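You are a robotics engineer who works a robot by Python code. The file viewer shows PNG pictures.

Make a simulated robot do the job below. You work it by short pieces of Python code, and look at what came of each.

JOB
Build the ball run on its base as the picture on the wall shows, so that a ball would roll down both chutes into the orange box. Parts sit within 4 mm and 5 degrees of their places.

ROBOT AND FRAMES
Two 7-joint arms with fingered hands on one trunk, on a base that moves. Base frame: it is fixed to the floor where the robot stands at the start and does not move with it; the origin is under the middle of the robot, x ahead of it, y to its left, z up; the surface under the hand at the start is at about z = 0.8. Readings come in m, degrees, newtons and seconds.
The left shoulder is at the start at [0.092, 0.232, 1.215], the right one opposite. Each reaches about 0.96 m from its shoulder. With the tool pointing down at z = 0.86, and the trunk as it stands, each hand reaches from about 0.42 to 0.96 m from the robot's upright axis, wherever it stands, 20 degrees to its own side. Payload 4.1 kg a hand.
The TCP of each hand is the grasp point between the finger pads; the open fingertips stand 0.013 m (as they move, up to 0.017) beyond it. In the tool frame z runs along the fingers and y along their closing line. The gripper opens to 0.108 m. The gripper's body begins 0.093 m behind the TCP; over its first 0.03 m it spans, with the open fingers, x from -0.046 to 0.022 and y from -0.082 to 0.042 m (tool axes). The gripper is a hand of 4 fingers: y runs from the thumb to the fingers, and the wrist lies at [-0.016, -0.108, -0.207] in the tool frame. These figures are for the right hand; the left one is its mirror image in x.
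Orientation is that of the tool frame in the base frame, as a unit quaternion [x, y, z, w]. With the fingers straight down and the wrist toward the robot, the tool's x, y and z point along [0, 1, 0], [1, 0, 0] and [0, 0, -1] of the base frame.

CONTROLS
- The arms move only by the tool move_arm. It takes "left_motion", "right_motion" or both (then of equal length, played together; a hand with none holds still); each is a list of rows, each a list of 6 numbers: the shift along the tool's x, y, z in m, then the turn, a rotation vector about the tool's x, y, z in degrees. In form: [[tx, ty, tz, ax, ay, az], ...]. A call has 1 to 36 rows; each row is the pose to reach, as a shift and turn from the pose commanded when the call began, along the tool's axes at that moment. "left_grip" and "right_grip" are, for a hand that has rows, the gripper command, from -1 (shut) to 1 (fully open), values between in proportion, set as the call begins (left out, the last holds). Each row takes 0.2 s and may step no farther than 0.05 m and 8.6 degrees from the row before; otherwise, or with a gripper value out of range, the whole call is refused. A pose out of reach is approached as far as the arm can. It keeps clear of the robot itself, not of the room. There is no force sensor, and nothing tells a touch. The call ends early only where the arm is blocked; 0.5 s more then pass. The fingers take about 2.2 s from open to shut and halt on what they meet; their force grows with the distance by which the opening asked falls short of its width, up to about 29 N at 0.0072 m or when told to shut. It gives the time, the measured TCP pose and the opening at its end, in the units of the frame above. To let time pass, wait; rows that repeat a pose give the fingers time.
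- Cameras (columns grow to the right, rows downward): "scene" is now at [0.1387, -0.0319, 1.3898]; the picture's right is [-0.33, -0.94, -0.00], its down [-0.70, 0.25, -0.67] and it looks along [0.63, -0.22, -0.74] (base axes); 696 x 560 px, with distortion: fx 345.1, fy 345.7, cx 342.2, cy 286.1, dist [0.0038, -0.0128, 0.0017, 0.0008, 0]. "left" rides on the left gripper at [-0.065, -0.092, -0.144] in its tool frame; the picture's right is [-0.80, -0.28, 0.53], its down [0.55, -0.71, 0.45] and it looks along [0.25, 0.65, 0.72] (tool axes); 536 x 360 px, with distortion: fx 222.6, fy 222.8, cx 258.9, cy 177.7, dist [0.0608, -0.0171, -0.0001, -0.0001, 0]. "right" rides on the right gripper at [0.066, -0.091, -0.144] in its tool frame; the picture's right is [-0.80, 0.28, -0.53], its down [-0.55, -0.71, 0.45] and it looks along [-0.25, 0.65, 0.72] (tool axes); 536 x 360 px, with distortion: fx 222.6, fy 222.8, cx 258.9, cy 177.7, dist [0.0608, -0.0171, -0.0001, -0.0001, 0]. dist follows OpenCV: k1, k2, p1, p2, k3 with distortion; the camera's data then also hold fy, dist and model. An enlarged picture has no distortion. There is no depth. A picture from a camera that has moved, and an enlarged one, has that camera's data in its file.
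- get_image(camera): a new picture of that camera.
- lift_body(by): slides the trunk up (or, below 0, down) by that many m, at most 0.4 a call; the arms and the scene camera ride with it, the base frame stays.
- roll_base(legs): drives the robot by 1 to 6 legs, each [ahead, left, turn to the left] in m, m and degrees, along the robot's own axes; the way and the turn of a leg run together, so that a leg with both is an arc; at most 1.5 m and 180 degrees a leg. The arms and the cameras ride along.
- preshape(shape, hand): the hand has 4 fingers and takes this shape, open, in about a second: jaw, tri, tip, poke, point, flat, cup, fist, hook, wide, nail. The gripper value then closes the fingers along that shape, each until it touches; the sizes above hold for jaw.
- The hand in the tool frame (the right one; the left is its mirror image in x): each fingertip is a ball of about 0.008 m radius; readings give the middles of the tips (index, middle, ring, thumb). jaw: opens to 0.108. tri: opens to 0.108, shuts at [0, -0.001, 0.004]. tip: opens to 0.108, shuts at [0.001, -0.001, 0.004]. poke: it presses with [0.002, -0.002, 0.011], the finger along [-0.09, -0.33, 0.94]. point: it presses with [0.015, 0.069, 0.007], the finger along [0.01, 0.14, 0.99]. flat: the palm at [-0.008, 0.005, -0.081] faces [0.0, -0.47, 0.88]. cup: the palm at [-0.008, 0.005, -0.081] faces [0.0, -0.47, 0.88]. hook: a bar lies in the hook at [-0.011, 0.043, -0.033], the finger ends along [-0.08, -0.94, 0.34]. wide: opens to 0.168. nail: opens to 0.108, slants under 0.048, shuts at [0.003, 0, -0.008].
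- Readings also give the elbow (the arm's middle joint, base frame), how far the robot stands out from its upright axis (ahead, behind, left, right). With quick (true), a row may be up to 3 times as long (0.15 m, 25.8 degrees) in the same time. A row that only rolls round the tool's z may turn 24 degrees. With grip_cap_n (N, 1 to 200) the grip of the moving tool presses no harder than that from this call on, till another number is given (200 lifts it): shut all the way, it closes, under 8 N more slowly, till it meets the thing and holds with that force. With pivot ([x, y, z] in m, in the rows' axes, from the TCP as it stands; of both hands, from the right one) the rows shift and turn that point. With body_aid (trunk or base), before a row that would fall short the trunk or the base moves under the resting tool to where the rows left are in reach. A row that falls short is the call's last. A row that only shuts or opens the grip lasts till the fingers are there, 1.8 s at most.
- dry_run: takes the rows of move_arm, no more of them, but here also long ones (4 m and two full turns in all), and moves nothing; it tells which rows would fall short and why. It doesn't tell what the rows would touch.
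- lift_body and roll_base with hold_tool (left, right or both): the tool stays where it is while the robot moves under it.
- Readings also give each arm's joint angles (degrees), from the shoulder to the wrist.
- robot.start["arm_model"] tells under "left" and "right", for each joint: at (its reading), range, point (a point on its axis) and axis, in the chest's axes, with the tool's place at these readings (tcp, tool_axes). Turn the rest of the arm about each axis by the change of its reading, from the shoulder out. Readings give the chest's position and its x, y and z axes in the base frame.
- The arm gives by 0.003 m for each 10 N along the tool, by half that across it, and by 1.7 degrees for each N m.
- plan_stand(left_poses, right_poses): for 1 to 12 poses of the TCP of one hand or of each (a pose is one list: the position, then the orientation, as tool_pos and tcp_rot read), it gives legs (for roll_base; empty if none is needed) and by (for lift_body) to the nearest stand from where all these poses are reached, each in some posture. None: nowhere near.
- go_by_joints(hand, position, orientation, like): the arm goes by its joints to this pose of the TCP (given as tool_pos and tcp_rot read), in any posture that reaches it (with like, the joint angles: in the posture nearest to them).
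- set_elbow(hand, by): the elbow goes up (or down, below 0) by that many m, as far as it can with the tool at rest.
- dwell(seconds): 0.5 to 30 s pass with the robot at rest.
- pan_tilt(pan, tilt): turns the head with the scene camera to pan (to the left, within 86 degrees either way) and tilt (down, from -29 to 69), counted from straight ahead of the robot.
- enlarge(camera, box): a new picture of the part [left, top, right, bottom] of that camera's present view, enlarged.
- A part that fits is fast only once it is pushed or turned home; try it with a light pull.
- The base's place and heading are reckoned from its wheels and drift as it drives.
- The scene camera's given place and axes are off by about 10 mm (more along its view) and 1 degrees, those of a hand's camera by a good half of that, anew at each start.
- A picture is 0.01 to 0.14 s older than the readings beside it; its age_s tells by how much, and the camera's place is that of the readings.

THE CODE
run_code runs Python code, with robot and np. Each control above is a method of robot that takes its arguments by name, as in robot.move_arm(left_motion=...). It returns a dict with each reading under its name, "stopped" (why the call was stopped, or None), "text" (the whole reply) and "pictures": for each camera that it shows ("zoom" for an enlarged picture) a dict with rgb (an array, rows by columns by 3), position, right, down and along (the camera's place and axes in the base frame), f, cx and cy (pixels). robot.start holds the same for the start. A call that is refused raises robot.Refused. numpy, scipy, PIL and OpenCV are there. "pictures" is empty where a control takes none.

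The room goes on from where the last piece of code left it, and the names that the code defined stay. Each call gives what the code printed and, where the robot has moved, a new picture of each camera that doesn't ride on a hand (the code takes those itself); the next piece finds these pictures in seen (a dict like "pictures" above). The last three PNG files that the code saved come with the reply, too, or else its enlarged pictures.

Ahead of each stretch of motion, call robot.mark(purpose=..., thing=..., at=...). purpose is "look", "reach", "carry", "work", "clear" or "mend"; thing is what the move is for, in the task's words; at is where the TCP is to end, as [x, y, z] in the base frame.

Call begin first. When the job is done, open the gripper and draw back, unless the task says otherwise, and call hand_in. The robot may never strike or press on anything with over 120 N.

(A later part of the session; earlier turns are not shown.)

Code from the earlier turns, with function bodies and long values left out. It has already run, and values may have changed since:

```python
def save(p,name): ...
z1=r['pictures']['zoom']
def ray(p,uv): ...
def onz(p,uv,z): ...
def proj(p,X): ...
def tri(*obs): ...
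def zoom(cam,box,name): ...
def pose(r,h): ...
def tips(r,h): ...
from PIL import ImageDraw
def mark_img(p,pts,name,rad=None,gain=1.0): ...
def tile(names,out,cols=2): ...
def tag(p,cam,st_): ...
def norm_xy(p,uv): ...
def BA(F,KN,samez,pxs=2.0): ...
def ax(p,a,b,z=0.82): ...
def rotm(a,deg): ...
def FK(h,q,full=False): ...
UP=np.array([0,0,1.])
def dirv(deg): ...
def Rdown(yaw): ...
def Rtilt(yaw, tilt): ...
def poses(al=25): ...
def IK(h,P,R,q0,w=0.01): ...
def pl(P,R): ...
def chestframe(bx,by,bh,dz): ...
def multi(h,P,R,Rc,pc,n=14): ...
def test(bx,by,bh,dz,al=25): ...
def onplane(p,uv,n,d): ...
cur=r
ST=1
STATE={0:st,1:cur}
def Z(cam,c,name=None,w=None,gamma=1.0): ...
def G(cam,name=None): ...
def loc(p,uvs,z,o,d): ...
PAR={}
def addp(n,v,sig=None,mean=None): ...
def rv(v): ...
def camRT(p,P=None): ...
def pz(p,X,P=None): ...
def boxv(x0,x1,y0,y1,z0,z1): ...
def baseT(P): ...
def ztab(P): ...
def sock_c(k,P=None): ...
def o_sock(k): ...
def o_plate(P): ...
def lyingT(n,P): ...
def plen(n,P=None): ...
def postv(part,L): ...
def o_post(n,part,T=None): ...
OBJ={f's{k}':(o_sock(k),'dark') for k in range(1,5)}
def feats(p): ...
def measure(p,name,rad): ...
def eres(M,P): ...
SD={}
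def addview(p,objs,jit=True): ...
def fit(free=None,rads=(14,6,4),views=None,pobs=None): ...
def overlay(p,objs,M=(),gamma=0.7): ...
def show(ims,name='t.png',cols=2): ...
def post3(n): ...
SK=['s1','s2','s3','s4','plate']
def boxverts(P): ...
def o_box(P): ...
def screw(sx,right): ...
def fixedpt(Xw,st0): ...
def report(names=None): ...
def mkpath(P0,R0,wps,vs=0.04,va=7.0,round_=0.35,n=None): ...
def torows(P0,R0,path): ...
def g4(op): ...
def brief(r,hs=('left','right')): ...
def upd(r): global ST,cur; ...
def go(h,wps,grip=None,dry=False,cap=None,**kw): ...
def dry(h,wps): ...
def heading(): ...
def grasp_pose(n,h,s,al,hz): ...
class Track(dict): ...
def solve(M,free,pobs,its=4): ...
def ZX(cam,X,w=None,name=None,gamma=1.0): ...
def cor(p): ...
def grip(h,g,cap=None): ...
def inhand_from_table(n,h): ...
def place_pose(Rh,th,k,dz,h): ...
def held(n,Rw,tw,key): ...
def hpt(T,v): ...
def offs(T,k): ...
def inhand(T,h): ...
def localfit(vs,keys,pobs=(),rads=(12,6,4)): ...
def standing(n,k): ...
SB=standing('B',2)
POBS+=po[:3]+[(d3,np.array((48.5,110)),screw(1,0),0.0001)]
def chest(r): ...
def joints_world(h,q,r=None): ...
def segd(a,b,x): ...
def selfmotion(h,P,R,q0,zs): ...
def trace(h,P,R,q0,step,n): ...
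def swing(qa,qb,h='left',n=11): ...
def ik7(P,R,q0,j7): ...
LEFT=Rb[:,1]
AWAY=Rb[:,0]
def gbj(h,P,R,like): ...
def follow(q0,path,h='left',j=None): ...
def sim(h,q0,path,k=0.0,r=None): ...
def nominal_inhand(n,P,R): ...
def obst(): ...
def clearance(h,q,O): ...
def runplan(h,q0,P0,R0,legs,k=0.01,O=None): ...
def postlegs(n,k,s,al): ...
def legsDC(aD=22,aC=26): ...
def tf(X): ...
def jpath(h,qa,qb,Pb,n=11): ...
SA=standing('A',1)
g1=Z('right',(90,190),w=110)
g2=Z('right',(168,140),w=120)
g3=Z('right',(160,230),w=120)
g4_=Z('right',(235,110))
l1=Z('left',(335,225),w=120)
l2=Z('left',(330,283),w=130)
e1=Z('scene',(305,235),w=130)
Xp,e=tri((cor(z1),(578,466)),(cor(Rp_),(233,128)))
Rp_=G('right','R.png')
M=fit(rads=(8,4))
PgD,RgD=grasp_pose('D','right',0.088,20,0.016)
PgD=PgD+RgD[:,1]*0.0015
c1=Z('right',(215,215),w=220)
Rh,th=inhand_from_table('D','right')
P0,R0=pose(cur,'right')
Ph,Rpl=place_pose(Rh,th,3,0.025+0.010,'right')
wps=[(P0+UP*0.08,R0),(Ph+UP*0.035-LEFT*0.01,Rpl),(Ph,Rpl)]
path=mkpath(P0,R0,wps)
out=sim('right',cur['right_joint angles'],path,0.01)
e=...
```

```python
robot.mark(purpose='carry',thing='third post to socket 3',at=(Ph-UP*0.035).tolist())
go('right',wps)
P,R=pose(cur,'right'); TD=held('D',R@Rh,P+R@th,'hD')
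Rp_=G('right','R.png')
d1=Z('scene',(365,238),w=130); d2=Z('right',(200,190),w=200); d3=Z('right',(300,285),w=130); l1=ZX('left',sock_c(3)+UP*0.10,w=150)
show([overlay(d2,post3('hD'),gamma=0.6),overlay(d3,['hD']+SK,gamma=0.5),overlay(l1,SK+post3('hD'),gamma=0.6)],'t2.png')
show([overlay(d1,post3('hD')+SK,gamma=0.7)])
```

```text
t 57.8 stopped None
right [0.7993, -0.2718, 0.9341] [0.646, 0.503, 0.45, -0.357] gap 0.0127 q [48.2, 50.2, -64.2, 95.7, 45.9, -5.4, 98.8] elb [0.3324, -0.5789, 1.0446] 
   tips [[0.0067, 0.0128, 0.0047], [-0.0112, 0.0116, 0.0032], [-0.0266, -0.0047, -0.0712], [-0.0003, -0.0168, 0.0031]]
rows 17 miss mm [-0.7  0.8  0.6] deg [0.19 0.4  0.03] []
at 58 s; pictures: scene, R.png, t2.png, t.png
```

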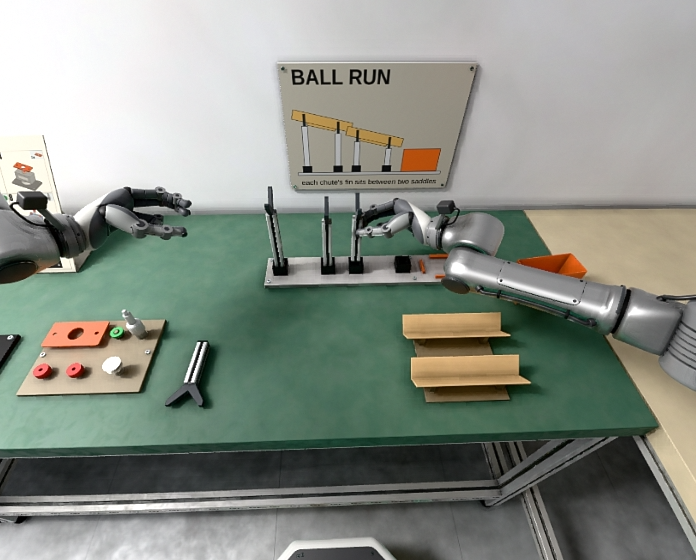

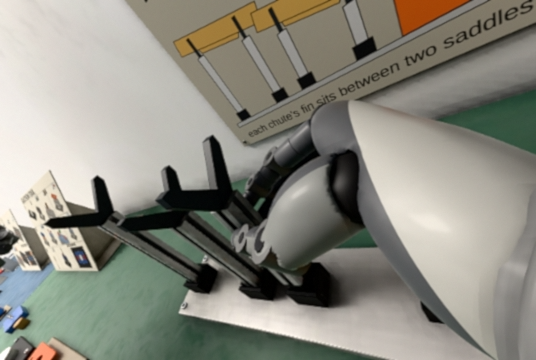

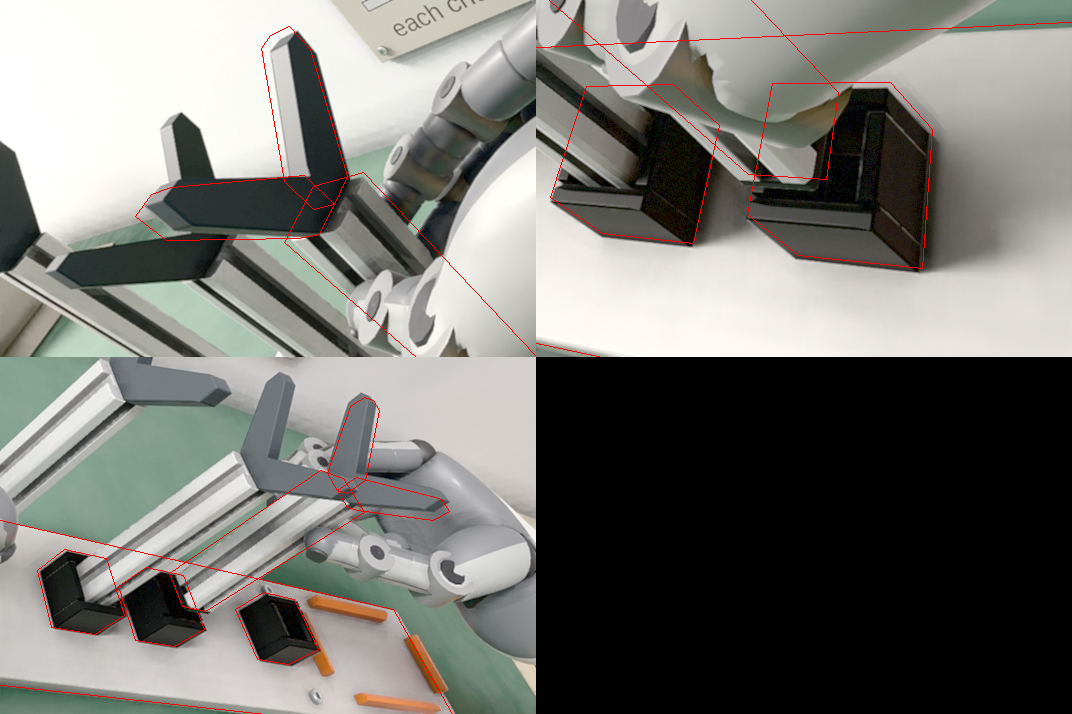

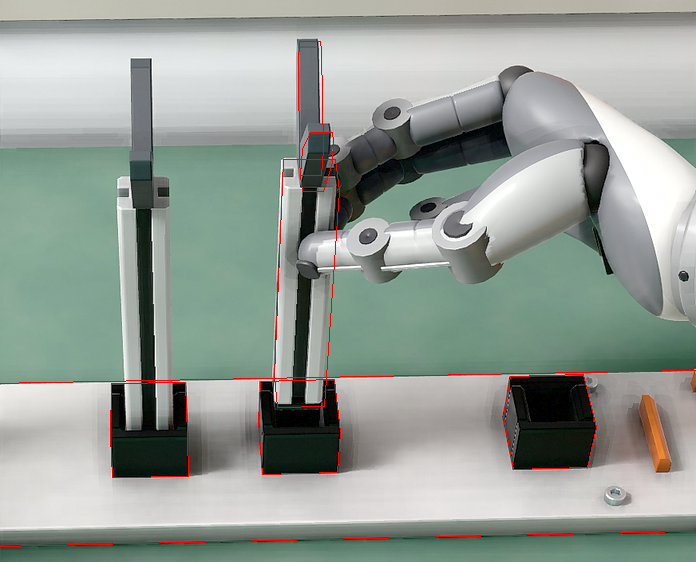

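```python
def nearest_corner(p,T,uv,cands):
    d=[np.linalg.norm(pz(p,hpt(T,v)(PAR))[0]-uv) for v in cands]; return cands[int(np.argmin(d))]
FOOT=[(a,b,0) for a in (-.01,.01) for b in (-.01,.01)]
po=[(d3,np.array(uv),hpt(TD,nearest_corner(d3,TD,np.array(uv),FOOT)),0.0005) for uv in [(287,192),(213,191)]]
po+=[(d1,np.array(uv),hpt(TD,nearest_corner(d1,TD,np.array(uv),FOOT)),0.0005) for uv in [(274,409),(323,409)]]
d4=Z('right',(215,285),w=100); l2=ZX('left',sock_c(3)+UP*0.17,w=90)
POBS+=po
addview(d1,['s2','s3','s4','plate','hD+','hD-','stB+','stB-']); addview(d2,['hD+','hD-']); addview(d3,['s2','s3','plate']); addview(d4,['s1','s2','plate']); addview(l1,['s2','s3','s4','plate']); addview(l2,['hD+','hD-','stB+','stB-'])
M=fit(rads=(12,6,4)); report(['cal_right','base']); offs(TD,3); print(PAR[f'j_right{ST}'])
show([overlay(d2,post3('hD'),M,gamma=0.6),overlay(d3,['hD']+SK,M,gamma=0.5),overlay(l1,SK+post3('hD'),M,gamma=0.6),overlay(l2,post3('hD'),M,gamma=0.6)],'t2.png')
```

```text
edges 749 pts 6557 median px 0.34
cal_right [ 0.0077  0.0029  0.0049 -0.0097  0.0028 -0.0052] +- [0.0004 0.0004 0.0004 0.0007 0.0008 0.0008]
base [ 0.8394 -0.0951 -0.2369  0.8124] +- [0.0005 0.0003 0.0006 0.0003]
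foot (away,left,up) mm [-3.3  1.  35.6] lean away/left deg [2.7  0.07] twist -0.02
[-0.     -0.0008 -0.0003  0.0006 -0.0002  0.0007]
at 58 s; pictures: t2.png
```

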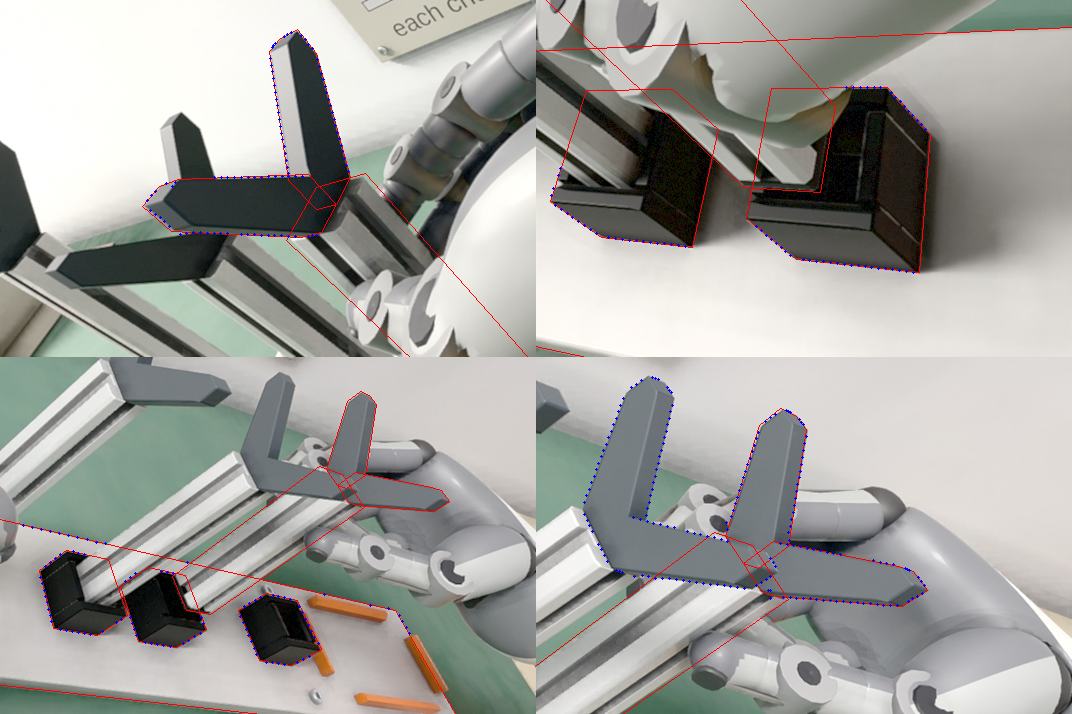

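```python
Rh,th=inhand(TD,'right'); P0,R0=pose(cur,'right')
wps=[place_pose(Rh,th,3,0.029,'right'),place_pose(Rh,th,3,0.022,'right'),place_pose(Rh,th,3,-0.002,'right')]
for qq,e in sim('right',cur['right_joint angles'],mkpath(P0,R0,wps,vs=0.008,va=1.0),0.01): print(np.round(qq),round(e,4),np.round(clearance('right',qq,obst()),3))
go('right',wps[:1],vs=0.008,va=1.5)
P,R=pose(cur,'right'); TD=held('D',R@Rh,P+R@th,'hD2'); offs(TD,3)
d1=Z('scene',(365,238),w=130); d2=Z('right',(200,190),w=200); d3=Z('right',(300,285),w=130); l1=ZX('left',sock_c(3)+UP*0.05,w=110); l2=ZX('left',sock_c(3)+UP*0.165,w=90)
M=localfit([(d1,['s2','s3','s4','plate','hD2+','hD2-','stB+','stB-']),(d2,['hD2+','hD2-']),(d3,['s2','s3','plate']),(l1,['s2','s3','s4','plate']),(l2,['hD2+','hD2-','stB+','stB-'])],['hD2'],rads=(10,5,4))
offs(TD,3)
show([overlay(d3,['hD2']+SK,M,gamma=0.5),overlay(l1,SK+['hD2'],M,gamma=0.6)],'t2.png')
```

```text
[ 48.  50. -65.  95.  47.  -4.  98.] 0.0 [0.144 0.173]
[ 47.  50. -64.  95.  46.  -4.  97.] 0.0 [0.139 0.169]
[ 46.  49. -63.  94.  46.  -4.  96.] 0.0 [0.135 0.166]
[ 46.  49. -63.  94.  46.  -3.  95.] 0.0 [0.128 0.159]
[ 46.  48. -63.  93.  46.  -2.  94.] 0.0 [0.121 0.151]
[ 45.  48. -64.  92.  46.  -2.  93.] 0.0 [0.114 0.143]
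[ 45.  47. -64.  91.  47.  -1.  93.] 0.0 [0.109 0.137]
[ 45.  47. -64.  91.  47.  -1.  92.] 0.0 [0.106 0.134]
t 59.1 stopped None
right [0.7976, -0.2723, 0.9282] [0.637, 0.513, 0.463, -0.342] gap 0.0128 q [46.0, 49.2, -62.5, 94.9, 43.7, -4.0, 96.9] elb [0.3252, -0.5747, 1.0313] 
   tips [[0.006, 0.0129, 0.004], [-0.0112, 0.0116, 0.0032], [-0.0266, -0.0047, -0.0712], [-0.0003, -0.0168, 0.0031]]
rows 4 miss mm [-0.7  0.4  0.6] deg [ 0.06 -0.05 -0.07] []
foot (away,left,up) mm [-0.7  0.3 29.6] lean away/left deg [-0.04 -0.07] twist -0.07
edges 102 pts 701 median px 0.3
foot (away,left,up) mm [-2.1 -0.2 28.7] lean away/left deg [ 1.32 -0.18] twist -0.56
at 59 s; pictures: scene, t2.png
```

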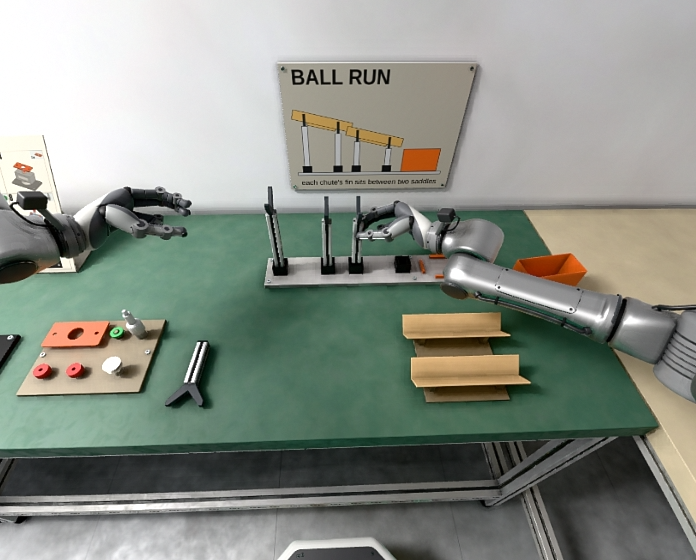

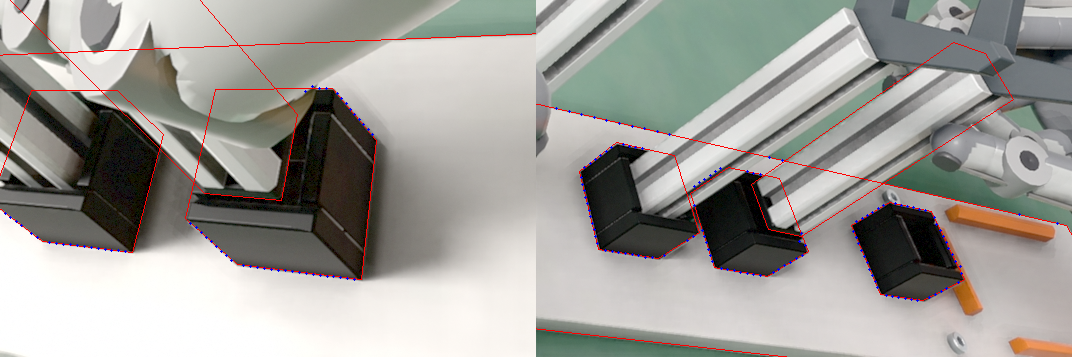

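```python
Rh,th=inhand(TD,'right')
w1=place_pose(Rh,th,3,0.027,'right'); w2=place_pose(Rh,th,3,-0.002,'right')
go('right',[(w1[0]+AWAY*0.0005,w1[1]),(w2[0]+AWAY*0.0005,w2[1])],vs=0.008,va=0.9,round_=0.1)
P,R=pose(cur,'right'); TD=held('D',R@Rh,P+R@th,'hD3'); offs(TD,3)
d1=Z('scene',(365,242),w=130); d2=Z('right',(200,190),w=200); d3=Z('right',(270,280),w=150); l1=ZX('left',sock_c(3)+UP*0.05,w=110); l2=ZX('left',sock_c(3)+UP*0.145,w=90)
M=localfit([(d1,['s2','s3','s4','plate','hD3+','hD3-','stB+','stB-']),(d2,['hD3+','hD3-']),(d3,['s1','s2','s3','plate']),(l1,['s2','s3','s4','plate']),(l2,['hD3+','hD3-','stB+','stB-'])],['hD3'],rads=(12,5,4))
offs(TD,3)
show([overlay(d2,post3('hD3'),M,gamma=0.5),overlay(l1,SK+['hD3'],M,gamma=0.6)],'t2.png')
```

```text
t 61.0 stopped None
right [0.7978, -0.2721, 0.8992] [0.63, 0.522, 0.467, -0.336] gap 0.013 q [45.0, 47.2, -64.3, 91.1, 43.5, 0.3, 94.2] elb [0.3306, -0.5654, 1.0187] 
   tips [[0.006, 0.0129, 0.004], [-0.0112, 0.0116, 0.0032], [-0.0266, -0.0047, -0.0712], [-0.0003, -0.0168, 0.0031]]
rows 7 miss mm [-0.5 -0.2  1.6] deg [ 0.07 -0.13  0.04] []
foot (away,left,up) mm [ 0.2 -0.1 -0.4] lean away/left deg [-0.11 -0.1 ] twist 0.04
edges 99 pts 649 median px 0.34
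foot (away,left,up) mm [-0.4  1.3  0.7] lean away/left deg [ 0.3  -0.44] twist 0.13
at 61 s; pictures: scene, t2.png
```

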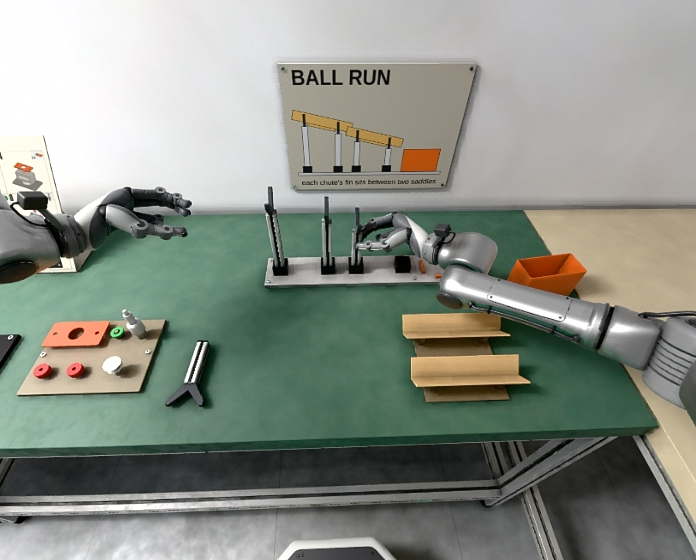

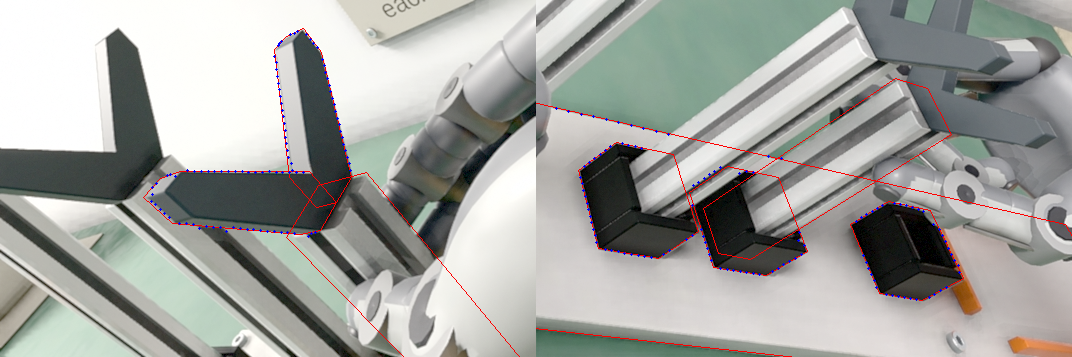

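```python
def armpts(h,q):
    Rc,pc=chest(cur); p,Rt,pts,axs=FK(h,q,True); pts=pts@Rc.T+pc; axs=axs@Rc.T; p=Rc@p+pc; Rt=Rc@Rt
    def cyl(c,a,s0,s1,r,n=3):
        u=np.cross(a,[0.3,0.5,0.8]); u/=np.linalg.norm(u); v=np.cross(a,u); an=np.linspace(0,2*np.pi,12,endpoint=False)
        return np.vstack([c+a*s+r*(np.outer(np.cos(an),u)+np.outer(np.sin(an),v)) for s in np.linspace(s0,s1,n)])
    a6=axs[5]; fa=pts[5]-pts[4]; L=np.linalg.norm(fa); fa/=L; a7=axs[6]*np.sign(axs[6]@(p-pts[6]))
    out=[cyl(pts[5],a6,-0.045,0.062,0.04),cyl(pts[6],a7,-0.06,0.07,0.042,4)]
    for t in np.linspace(-0.3,1,8): out.append(cyl(pts[4]+fa*L*t+a6*0.03*max(0,t),fa,0,0,0.045-0.012*max(t,0),1))
    out.append(cyl(pts[3],axs[3],-0.07,0.07,0.06))
    return np.vstack(out)
def boxdist(X,c,R,hs):
    d=np.abs((X-c)@R)-hs; return (np.linalg.norm(np.maximum(d,0),axis=1)+np.minimum(d.max(1),0)).min()
Rb,_=baseT(PAR)
OB={'box':(np.r_[PAR['box'][:2],0.8425],rotm(UP,np.degrees(PAR['box'][2])),np.array([.029,.065,.043])),
    'chutes':(np.array([0.524,-0.384,0.825]),Rb,np.array([.078,.10,.026])),
    'table':(np.array([0.7,0,0.7]),Rb,np.array([.35,1,.1])),
    'posts':(sock_c(2)+UP*0.10+LEFT*0.022,Rb,np.array([.033,.10,.105]))}
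def handpts(P,R,h='right'):
    s=1 if h=='right' else -1
    v=np.vstack([boxv(-.02,.02,-.04,.04,-.03,.013),boxv(-.051,.025,-.07,.055,-.14,-.05),boxv(.048,.085,-.11,-.07,-.16,-.125)])*[s,1,1]
    return P+v@R.T
def runplan(h,q0,P0,R0,legs,k=0.01,verbose=False):
    q=q0
    for name,wps in legs:
        path=mkpath(P0,R0,wps); out=sim(h,q,path,k); q=out[-1][0]; P0,R0=wps[-1]
        cl={n:round(min(boxdist(armpts(h,o[0]),*b) for o in out),3) for n,b in OB.items()}
        ch={n:round(min(boxdist(handpts(*pp,h),*b) for pp in path[2:]),3) for n,b in OB.items() if n!='table'}
        print(f'{name:6s}',len(path),np.round(q),'err',round(max(o[1] for o in out),3),'elb',np.round(joints_world(h,q)[0][3],2),'\n      arm',{a:float(b) for a,b in cl.items()},'hand',{a:float(b) for a,b in ch.items()})
        if verbose:
            for o in out: print('      ',np.round(o[0]))
    return q
qR=np.array(cur['right_joint angles']); P0,R0=pose(cur,'right')
f1=Z('scene',(520,290),w=260); im=overlay(f1,[],gamma=0.8); d=ImageDraw.Draw(im)
for u,v in pz(f1,armpts('right',qR)): d.ellipse([u-1,v-1,u+1,v+1],fill=(255,0,0))
im.save('t.png')
print({n:round(boxdist(armpts('right',qR),*b),3) for n,b in OB.items()})
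for aC in (22,26):
    PgC,RgC,PhC,PpC,RpC=postlegs('C',4,0.070,aC)
    legs=[('C',[(P0-R0[:,2]*0.06+UP*0.01,R0),(P0-LEFT*0.04-AWAY*0.13+UP*0.06,rotm(UP,15)@R0@rotm([0,1,0],-20)),(PgC+UP*0.11,RgC),(PgC,RgC)]),
    ('s4',[(PgC+UP*0.09,RgC),(PhC+UP*0.04-AWAY*0.11,rotm(UP,12)@RpC@rotm([0,1,0],-12)),(PhC+UP*0.025,RpC),(PpC,RpC)])]
    for k in (0.0,0.03): print(aC,k); runplan('right',qR,P0,R0,legs,k)
```

```text
{'box': np.float64(0.092), 'chutes': np.float64(0.052), 'table': np.float64(0.081), 'posts': np.float64(0.077)}
22 0.0
C      23 [  90.    8. -111.  103.   21.  -42.   62.] err 0.0 elb [ 0.53 -0.29  1.17] 
      arm {'box': 0.083, 'chutes': 0.059, 'table': 0.089, 'posts': 0.097} hand {'box': 0.145, 'chutes': 0.079, 'posts': 0.015}
s4     23 [ 61.  60. -94.  88.  61.  20.  93.] err 0.0 elb [ 0.33 -0.6   1.13] 
      arm {'box': 0.026, 'chutes': 0.053, 'table': 0.069, 'posts': 0.103} hand {'box': 0.075, 'chutes': 0.074, 'posts': 0.045}
22 0.03
C      23 [ 71.   9. -94. 104.  25. -55.  35.] err 0.0 elb [ 0.5  -0.32  1.06] 
      arm {'box': 0.083, 'chutes': 0.059, 'table': 0.089, 'posts': 0.097} hand {'box': 0.145, 'chutes': 0.079, 'posts': 0.015}
s4     23 [ 33.  47. -33.  88. 100. -29.  30.] err 0.0 elb [ 0.28 -0.57  0.99] 
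      arm {'box': 0.007, 'chutes': 0.072, 'table': 0.069, 'posts': 0.103} hand {'box': 0.075, 'chutes': 0.074, 'posts': 0.045}
26 0.0
C      24 [  89.    7. -111.  104.   18.  -47.   62.] err 0.0 elb [ 0.53 -0.28  1.17] 
      arm {'box': 0.083, 'chutes': 0.059, 'table': 0.088, 'posts': 0.096} hand {'box': 0.144, 'chutes': 0.078, 'posts': 0.015}
s4     23 [ 61.  61. -92.  90.  60.  15.  92.] err 0.0 elb [ 0.33 -0.61  1.13] 
      arm {'box': 0.04, 'chutes': 0.063, 'table': 0.077, 'posts': 0.108} hand {'box': 0.077, 'chutes': 0.074, 'posts': 0.046}
26 0.03
C      24 [ 69.   9. -94. 104.  20. -59.  34.] err 0.0 elb [ 0.49 -0.32  1.05] 
      arm {'box': 0.083, 'chutes': 0.059, 'table': 0.088, 'posts': 0.096} hand {'box': 0.144, 'chutes': 0.078, 'posts': 0.015}
s4     23 [ 34.  48. -35.  90.  93. -29.  37.] err 0.0 elb [ 0.28 -0.58  0.99] 
      arm {'box': 0.009, 'chutes': 0.081, 'table': 0.077, 'posts': 0.108} hand {'box': 0.077, 'chutes': 0.074, 'posts': 0.046}
at 61 s; pictures: t.png
```

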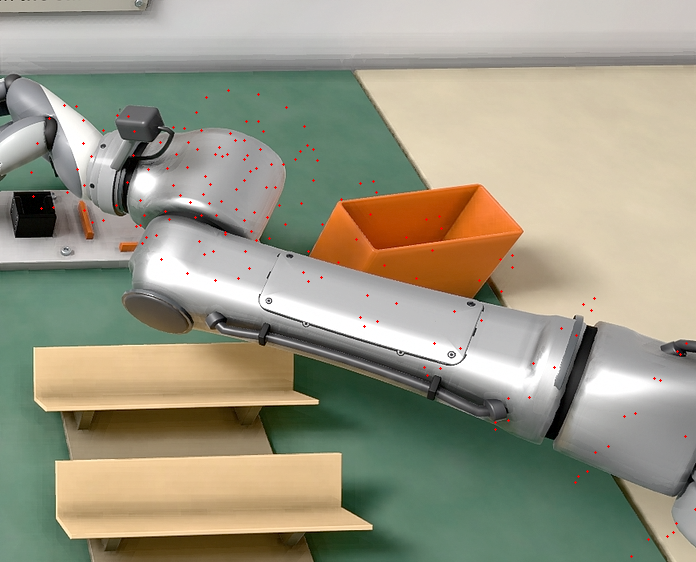

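```python
def axes_overlay(p,h,r):
    Rc,pc=chest(r); pp,Rt,pts,axs=FK(h,np.array(r[h+'_joint angles']),True); cc=pose(r,h)[0]-(Rc@pp+pc); pts=pts@Rc.T+pc+cc; axs=axs@Rc.T
    im=overlay(p,[],gamma=0.8); d=ImageDraw.Draw(im)
    for j,col in ((4,(0,0,255)),(5,(255,0,0)),(6,(0,160,0))):
        for s in np.arange(-0.12,0.121,0.02) if j>4 else np.arange(-0.26,0.01,0.04):
            u,v=pz(p,pts[j]+axs[j]*s)[0]; d.ellipse([u-2,v-2,u+2,v+2],fill=col)
            if j>4: d.text((u+3,v-4),f'{s*100:.0f}',fill=col)
    print(axs[5],axs[6]); return im
f2=Z('scene',(470,270),w=150); l3=Z('left',(440,270),w=150)
show([axes_overlay(f2,'right',cur),axes_overlay(l3,'right',cur)])
```

```text
[ 0.6335 -0.7021  0.3253] [ 0.7732  0.5909 -0.2306]
[ 0.6335 -0.7021  0.3253] [ 0.7732  0.5909 -0.2306]
at 61 s; pictures: t.png
```

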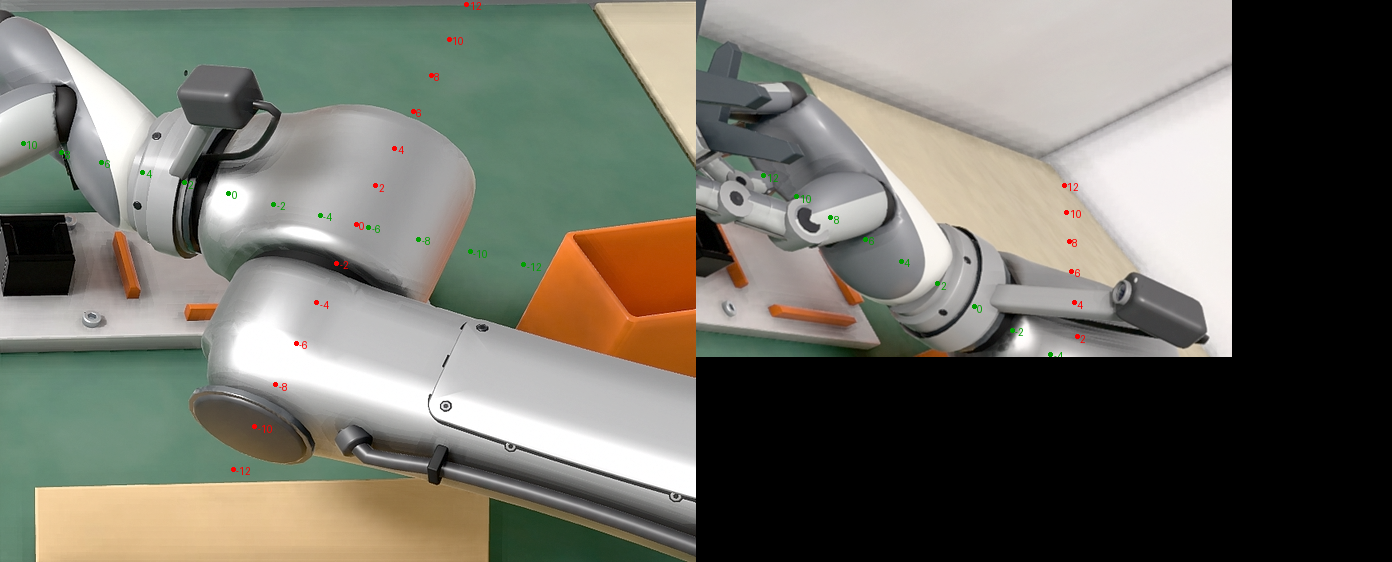

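```python
def armpts(h,q):
    Rc,pc=chest(cur); p,Rt,pts,axs=FK(h,q,True); pts=pts@Rc.T+pc; axs=axs@Rc.T; p=Rc@p+pc
    def cyl(c,a,s0,s1,r,n=3):
        u=np.cross(a,[0.3,0.5,0.8]); u/=np.linalg.norm(u); v=np.cross(a,u); an=np.linspace(0,2*np.pi,16,endpoint=False)
        return np.vstack([c+a*s+r*(np.outer(np.cos(an),u)+np.outer(np.sin(an),v)) for s in np.linspace(s0,s1,n)])
    a5=axs[4]*np.sign(axs[4]@(pts[5]-pts[4])); L=(pts[5]-pts[4])@a5; end=pts[4]+a5*L
    a6=axs[5]*np.sign(axs[5]@(pts[5]-end)); a7=axs[6]*np.sign(axs[6]@(p-pts[6]))
    return np.vstack([cyl(pts[5],a6,-0.035,0.04,0.046,4),cyl(pts[5],a6,-0.10,-0.035,0.035),cyl(pts[6],a7,-0.05,0.045,0.036,4),cyl(pts[4],a5,0.02,L,0.04,8),cyl(pts[4],a5,-0.12,0.02,0.05,4),cyl(pts[3],axs[3],-0.07,0.07,0.06)])
im=overlay(f1,[],gamma=0.8); d=ImageDraw.Draw(im)
for u,v in pz(f1,armpts('right',qR)): d.ellipse([u-1,v-1,u+1,v+1],fill=(255,0,0))
im.save('t.png')
print({n:round(boxdist(armpts('right',qR),*b),3) for n,b in OB.items()})
for aC in (22,28):
    PgC,RgC,PhC,PpC,RpC=postlegs('C',4,0.070,aC)
    legs=[('C',[(P0-R0[:,2]*0.06+UP*0.01,R0),(P0-LEFT*0.04-AWAY*0.13+UP*0.06,rotm(UP,15)@R0@rotm([0,1,0],-20)),(PgC+UP*0.11,RgC),(PgC,RgC)]),
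    ('s4',[(PgC+UP*0.09,RgC),(PhC+UP*0.04-AWAY*0.11,rotm(UP,12)@RpC@rotm([0,1,0],-12)),(PhC+UP*0.025,RpC),(PpC,RpC)])]
    for k in (0.0,0.01,0.03): print(aC,k); runplan('right',qR,P0,R0,legs,k)
```

```text
{'box': np.float64(0.097), 'chutes': np.float64(0.034), 'table': np.float64(0.085), 'posts': np.float64(0.102)}
22 0.0
C      23 [  90.    8. -111.  103.   21.  -42.   62.] err 0.0 elb [ 0.53 -0.29  1.17] 
      arm {'box': 0.08, 'chutes': 0.04, 'table': 0.091, 'posts': 0.121} hand {'box': 0.145, 'chutes': 0.079, 'posts': 0.015}
s4     23 [ 61.  60. -94.  88.  61.  20.  93.] err 0.0 elb [ 0.33 -0.6   1.13] 
      arm {'box': 0.022, 'chutes': 0.033, 'table': 0.081, 'posts': 0.122} hand {'box': 0.075, 'chutes': 0.074, 'posts': 0.045}
22 0.01
C      23 [  82.    9. -104.  104.   24.  -48.   50.] err 0.0 elb [ 0.52 -0.31  1.13] 
      arm {'box': 0.08, 'chutes': 0.04, 'table': 0.091, 'posts': 0.121} hand {'box': 0.145, 'chutes': 0.079, 'posts': 0.015}
s4     23 [ 41.  54. -48.  87. 119. -20.  21.] err 0.0 elb [ 0.29 -0.6   1.04] 
      arm {'box': 0.033, 'chutes': 0.06, 'table': 0.081, 'posts': 0.122} hand {'box': 0.075, 'chutes': 0.074, 'posts': 0.045}
22 0.03
C      23 [ 71.   9. -94. 104.  25. -55.  35.] err 0.0 elb [ 0.5  -0.32  1.06] 
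      arm {'box': 0.079, 'chutes': 0.041, 'table': 0.092, 'posts': 0.121} hand {'box': 0.145, 'chutes': 0.079, 'posts': 0.015}
s4     23 [ 33.  47. -33.  88. 100. -29.  30.] err 0.0 elb [ 0.28 -0.57  0.99] 
      arm {'box': 0.025, 'chutes': 0.066, 'table': 0.081, 'posts': 0.122} hand {'box': 0.075, 'chutes': 0.074, 'posts': 0.045}
28 0.0
C      24 [  89.    7. -112.  104.   16.  -49.   62.] err 0.0 elb [ 0.53 -0.28  1.16] 
      arm {'box': 0.079, 'chutes': 0.04, 'table': 0.091, 'posts': 0.121} hand {'box': 0.144, 'chutes': 0.078, 'posts': 0.015}
s4     23 [ 61.  61. -91.  90.  60.  12.  91.] err 0.0 elb [ 0.33 -0.61  1.13] 
      arm {'box': 0.044, 'chutes': 0.052, 'table': 0.095, 'posts': 0.131} hand {'box': 0.079, 'chutes': 0.074, 'posts': 0.047}
28 0.01
C      24 [  80.    8. -104.  104.   18.  -54.   49.] err 0.0 elb [ 0.52 -0.3   1.11] 
      arm {'box': 0.079, 'chutes': 0.04, 'table': 0.091, 'posts': 0.121} hand {'box': 0.144, 'chutes': 0.078, 'posts': 0.015}
s4     23 [ 46.  57. -57.  91. 106. -15.  34.] err 0.0 elb [ 0.3  -0.61  1.07] 
      arm {'box': 0.033, 'chutes': 0.082, 'table': 0.095, 'posts': 0.131} hand {'box': 0.079, 'chutes': 0.074, 'posts': 0.047}
28 0.03
C      24 [ 69.   8. -94. 104.  18. -60.  34.] err 0.0 elb [ 0.49 -0.32  1.04] 
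      arm {'box': 0.079, 'chutes': 0.041, 'table': 0.092, 'posts': 0.121} hand {'box': 0.144, 'chutes': 0.078, 'posts': 0.015}
s4     23 [ 34.  48. -36.  91.  89. -30.  39.] err 0.0 elb [ 0.28 -0.58  0.99] 
      arm {'box': 0.031, 'chutes': 0.083, 'table': 0.095, 'posts': 0.131} hand {'box': 0.079, 'chutes': 0.074, 'posts': 0.047}
at 61 s; pictures: t.png
```

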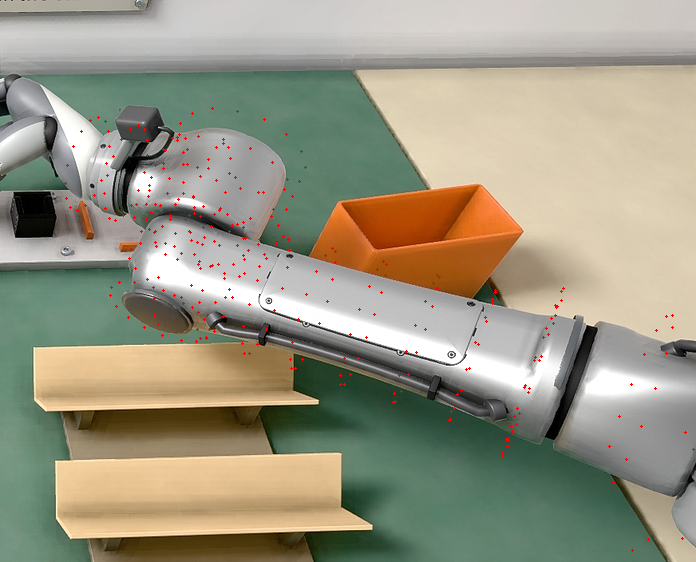

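```python
P0,R0=pose(cur,'right')
robot.mark(purpose='clear',thing='third post',at=(P0-R0[:,2]*0.06).tolist())
grip('right',g4(0.044))
PgC,RgC=grasp_pose('C','right',0.069,22,0.0163); PgC=PgC+RgC[:,1]*0.002
robot.mark(purpose='reach',thing='shortest post (88 mm)',at=PgC.tolist())
P0,R0=pose(cur,'right')
go('right',[(P0-R0[:,2]*0.065+UP*0.01,R0),(P0-LEFT*0.045-AWAY*0.13+UP*0.06,rotm(UP,15)@R0@rotm([0,1,0],-20)),(PgC+UP*0.11,RgC),(PgC+UP*0.04,RgC)])
Rp_=G('right','R.png')
c1=Z('right',(180,195),w=190); addview(c1,['C','C+*','C-*'])
show([overlay(c1,post3('C'))],'t2.png')
```

```text
t 62.5 stopped None
right [0.8, -0.2725, 0.8971] [0.631, 0.522, 0.465, -0.335] gap 0.0442 q [44.8, 47.1, -64.1, 91.0, 43.4, 0.1, 94.0] elb [0.3281, -0.5629, 1.0193] 
   tips [[0.0094, 0.0293, 0.0042], [-0.0098, 0.0293, 0.0037], [-0.0263, -0.008, -0.0605], [-0.0027, -0.0309, 0.0029]]
t 67.9 stopped None
right [0.6145, 0.1015, 0.8567] [0.139, 0.972, -0.025, 0.189] gap 0.0445 q [95.4, 10.1, -109.2, 107.6, 24.4, -43.1, 62.4] elb [0.5278, -0.2898, 1.2133] 
   tips [[0.0094, 0.0293, 0.0042], [-0.01, 0.0301, 0.0049], [-0.0263, -0.008, -0.0605], [-0.0027, -0.0309, 0.0029]]
rows 22 miss mm [-2.5 -1.8 -0. ] deg [ 0.22 -0.04  0.2 ] []
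at 68 s; pictures: scene, R.png, t2.png
```

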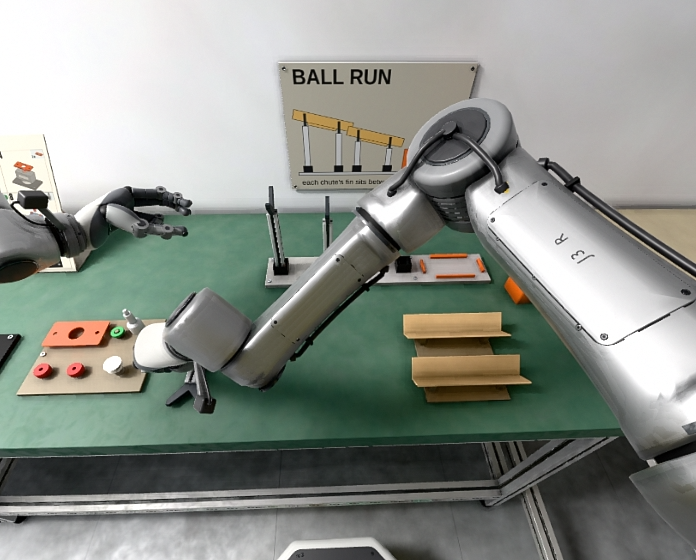

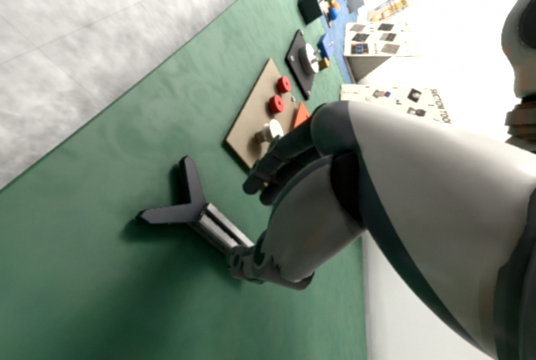

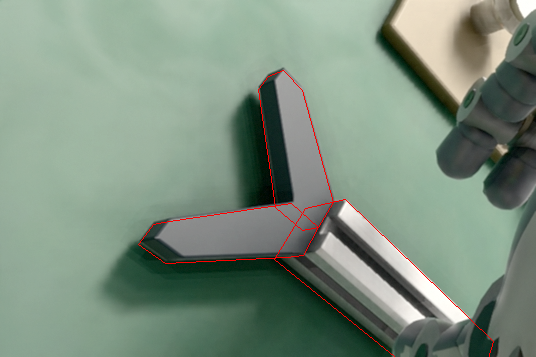

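```python
M=fit(rads=(6,4)); report(['cal_right','base','pC'])
PgC,RgC=grasp_pose('C','right',0.069,22,0.0163); PgC=PgC+RgC[:,1]*0.002
go('right',[(PgC,RgC)],vs=0.02)
grip('right',-1)
c1=Z('right',(215,215),w=220); show([overlay(c1,post3('C'),gamma=0.6)])
Rh,th=inhand_from_table('C','right'); P0,R0=pose(cur,'right')
Ph,Rpl=place_pose(Rh,th,4,0.025+0.008,'right')
wps=[(P0+UP*0.09,R0),(Ph+UP*0.045-AWAY*0.11,rotm(UP,12)@Rpl@rotm([0,1,0],-12)),(Ph+UP*0.025,Rpl),(Ph,Rpl)]
for k in (0,0.005,0.01,0.02): runplan('right',cur['right_joint angles'],P0,R0,[('hover',wps),('in',[(Ph-UP*0.035,Rpl)])],k)
print([np.round(tf(p+R@th),3).tolist() for p,R in mkpath(P0,R0,wps)])
```

```text
edges 763 pts 6677 median px 0.34
cal_right [ 0.0075  0.0032  0.0047 -0.0096  0.0028 -0.0054] +- [0.0003 0.0003 0.0004 0.0007 0.0008 0.0007]
base [ 0.839  -0.095  -0.2367  0.8125] +- [0.0004 0.0002 0.0006 0.0003]
pC [0.6821 0.082  2.8555] +- [0.0004 0.0003 0.0016]
t 69.1 stopped None
right [0.6159, 0.1045, 0.8185] [0.139, 0.972, -0.025, 0.189] gap 0.0445 q [90.6, 7.7, -111.4, 103.0, 20.3, -42.3, 62.6] elb [0.5275, -0.2837, 1.1778] 
   tips [[0.0094, 0.0293, 0.0042], [-0.01, 0.0301, 0.0049], [-0.0263, -0.008, -0.0605], [-0.0027, -0.0309, 0.0029]]
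rows 4 miss mm [-0.6  1.1  1.7] deg [ 0.22 -0.04  0.16] []
t 71.0 stopped None
right [0.6158, 0.1044, 0.8187] [0.139, 0.972, -0.025, 0.189] gap 0.0116 q [90.6, 7.8, -111.4, 103.1, 20.2, -42.3, 62.6] elb [0.5253, -0.2856, 1.1822] 
   tips [[0.01, 0.0121, 0.0044], [-0.0084, 0.0129, 0.004], [-0.0268, -0.0067, -0.0651], [0.0001, -0.0173, 0.0029]]
hover  22 [ 62.  62. -93.  91.  60.  18.  95.] err 0.0 elb [ 0.33 -0.61  1.15] 
      arm {'box': 0.051, 'chutes': 0.062, 'table': 0.113, 'posts': 0.122} hand {'box': 0.082, 'chutes': 0.074, 'posts': 0.043}
in     3 [ 60.  60. -94.  87.  60.  21.  94.] err 0.0 elb [ 0.34 -0.6   1.13] 
      arm {'box': 0.019, 'chutes': 0.029, 'table': 0.079, 'posts': 0.208} hand {'box': 0.074, 'chutes': 0.093, 'posts': 0.086}
hover  22 [ 65.  63. -96.  91.  65.  20.  92.] err 0.0 elb [ 0.33 -0.61  1.16] 
      arm {'box': 0.051, 'chutes': 0.067, 'table': 0.114, 'posts': 0.122} hand {'box': 0.082, 'chutes': 0.074, 'posts': 0.043}
in     3 [ 62.  60. -96.  87.  64.  22.  92.] err 0.0 elb [ 0.34 -0.6   1.13] 
      arm {'box': 0.018, 'chutes': 0.033, 'table': 0.079, 'posts': 0.208} hand {'box': 0.074, 'chutes': 0.093, 'posts': 0.086}
hover  22 [  67.   62. -100.   92.   69.   21.   90.] err 0.0 elb [ 0.34 -0.61  1.17] 
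      arm {'box': 0.052, 'chutes': 0.071, 'table': 0.114, 'posts': 0.122} hand {'box': 0.082, 'chutes': 0.074, 'posts': 0.043}
in     3 [ 63.  60. -98.  87.  66.  23.  90.] err 0.0 elb [ 0.34 -0.6   1.14] 
      arm {'box': 0.018, 'chutes': 0.035, 'table': 0.079, 'posts': 0.208} hand {'box': 0.074, 'chutes': 0.093, 'posts': 0.086}
hover  22 [  70.   62. -103.   92.   73.   23.   88.] err 0.0 elb [ 0.35 -0.6   1.18] 
      arm {'box': 0.051, 'chutes': 0.074, 'table': 0.114, 'posts': 0.122} hand {'box': 0.082, 'chutes': 0.074, 'posts': 0.043}
in     3 [ 64.  59. -99.  87.  67.  23.  90.] err 0.0 elb [ 0.35 -0.6   1.14] 
      arm {'box': 0.018, 'chutes': 0.036, 'table': 0.079, 'posts': 0.208} hand {'box': 0.074, 'chutes': 0.093, 'posts': 0.086}
[[0.644, 0.24, 0.832], [0.644, 0.24, 0.872], [0.647, 0.228, 0.896], [0.655, 0.197, 0.898], [0.663, 0.165, 0.895], [0.671, 0.133, 0.893], [0.678, 0.101, 0.891], [0.684, 0.07, 0.889], [0.689, 0.04, 0.887], [0.695, 0.011, 0.885], [0.7, -0.018, 0.884], [0.704, -0.046, 0.883], [0.709, -0.074, 0.883], [0.713, -0.101, 0.883], [0.717, -0.127, 0.884], [0.721, -0.152, 0.886], [0.726, -0.177, 0.888], [0.743, -0.19, 0.887], [0.777, -0.189, 0.881], [0.816, -0.183, 0.874], [0.838, -0.18, 0.861], [0.838, -0.18, 0.846]]
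at 71 s; pictures: scene, t.png
```

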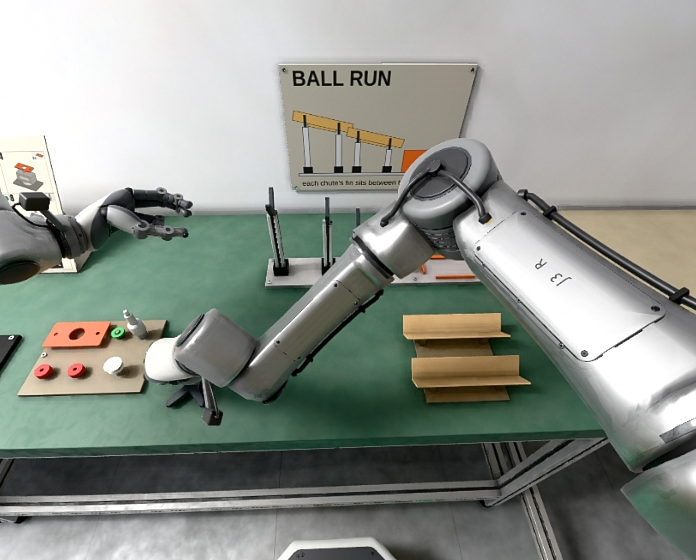

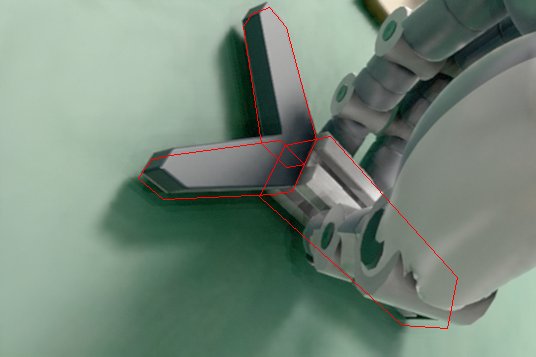

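```python
Rw,tw=lyingT('C',PAR); TC=held('C',Rw,tw,'hC0')
l1=ZX('left',tw+Rw[:,2]*0.06,w=200)
M=localfit([(c1,['hC0+','hC0-'])],['hC0'],rads=(10,5,4))
Rw2,tw2=TC(PAR); print(PAR['hC0'],SD['hC0'])
print('tips in post frame (x up from centre, y, z along) mm\n',np.round((tips(cur,'right')-tw2)@Rw2*1000,1))
show([overlay(c1,post3('hC0'),M,gamma=0.6),overlay(l1,post3('hC0'),M,gamma=0.6)])
for kk,key,nm,h in ((None,'hD2','D','right'),):
    s=[v for k_,v in STATE.items() if abs(v['clock']-59.1)<0.05][0]
    V=OBJ['hD2'][0](PAR); o=V[[0,2,4,6]].mean(0); ex=(V[4]-V[0])/0.02; ey=(V[2]-V[0])/0.02; ez=np.cross(ex,ey)
    print('third post for comparison\n',np.round((tips(s,'right')-o)@np.stack([ex,ey,ez],1)*1000,1))
```

```text
edges 11 pts 66 median px 0.51
[-0.0004  0.0028  0.001   0.0111 -0.0063  0.0181] [0.0007 0.0009 0.0015 0.0042 0.0146 0.0101]
tips in post frame (x up from centre, y, z along) mm
 [[  0.2  13.1  76.2]
 [  7.3  13.6  59.3]
 [ 77.9  -7.5  67.8]
 [  4.6 -16.5  67.8]]
third post for comparison
 [[  1.6  14.5  91. ]
 [  8.2  13.8  75. ]
 [ 83.3  -3.3  85.1]
 [  4.5 -15.   84.2]]
at 71 s; pictures: t.png
```

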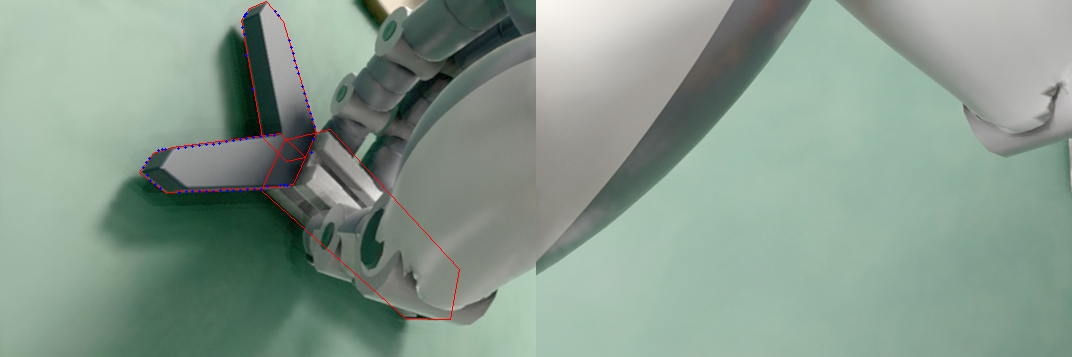

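```python
Rh,th=inhand(TC,'right'); P0,R0=pose(cur,'right')
Ph,Rpl=place_pose(Rh,th,4,0.025+0.008,'right')
wps=[(P0+UP*0.09,R0),(Ph+UP*0.045-AWAY*0.11,rotm(UP,12)@Rpl@rotm([0,1,0],-12)),(Ph+UP*0.025,Rpl),(Ph,Rpl)]
robot.mark(purpose='carry',thing='shortest post to socket 4',at=(Ph-UP*0.033).tolist())
go('right',wps)
P,R=pose(cur,'right'); TC=held('C',R@Rh,P+R@th,'hC')
d1=Z('scene',(395,245),w=120); d2=Z('right',(200,190),w=200); d3=Z('right',(285,275),w=130); l1=ZX('left',sock_c(4)+UP*0.08,w=100)
show([overlay(d2,post3('hC'),gamma=0.6),overlay(d3,['hC']+SK,gamma=0.5),overlay(l1,SK+post3('hC'),gamma=0.6)],'t2.png')
show([overlay(d1,post3('hC')+SK,gamma=0.7)])
```

```text
t 76.5 stopped None
right [0.7713, -0.3786, 0.9153] [0.658, 0.503, 0.442, -0.344] gap 0.011 q [58.5, 63.5, -85.5, 94.4, 61.3, 12.3, 92.6] elb [0.3115, -0.6203, 1.1306] 
   tips [[0.0091, 0.0123, 0.0035], [-0.0086, 0.0138, 0.0051], [-0.0284, -0.0034, -0.071], [0.0001, -0.0173, 0.0029]]
rows 22 miss mm [0.1 1.  1.1] deg [-0.24  0.05 -0.07] []
at 77 s; pictures: scene, t2.png, t.png
```

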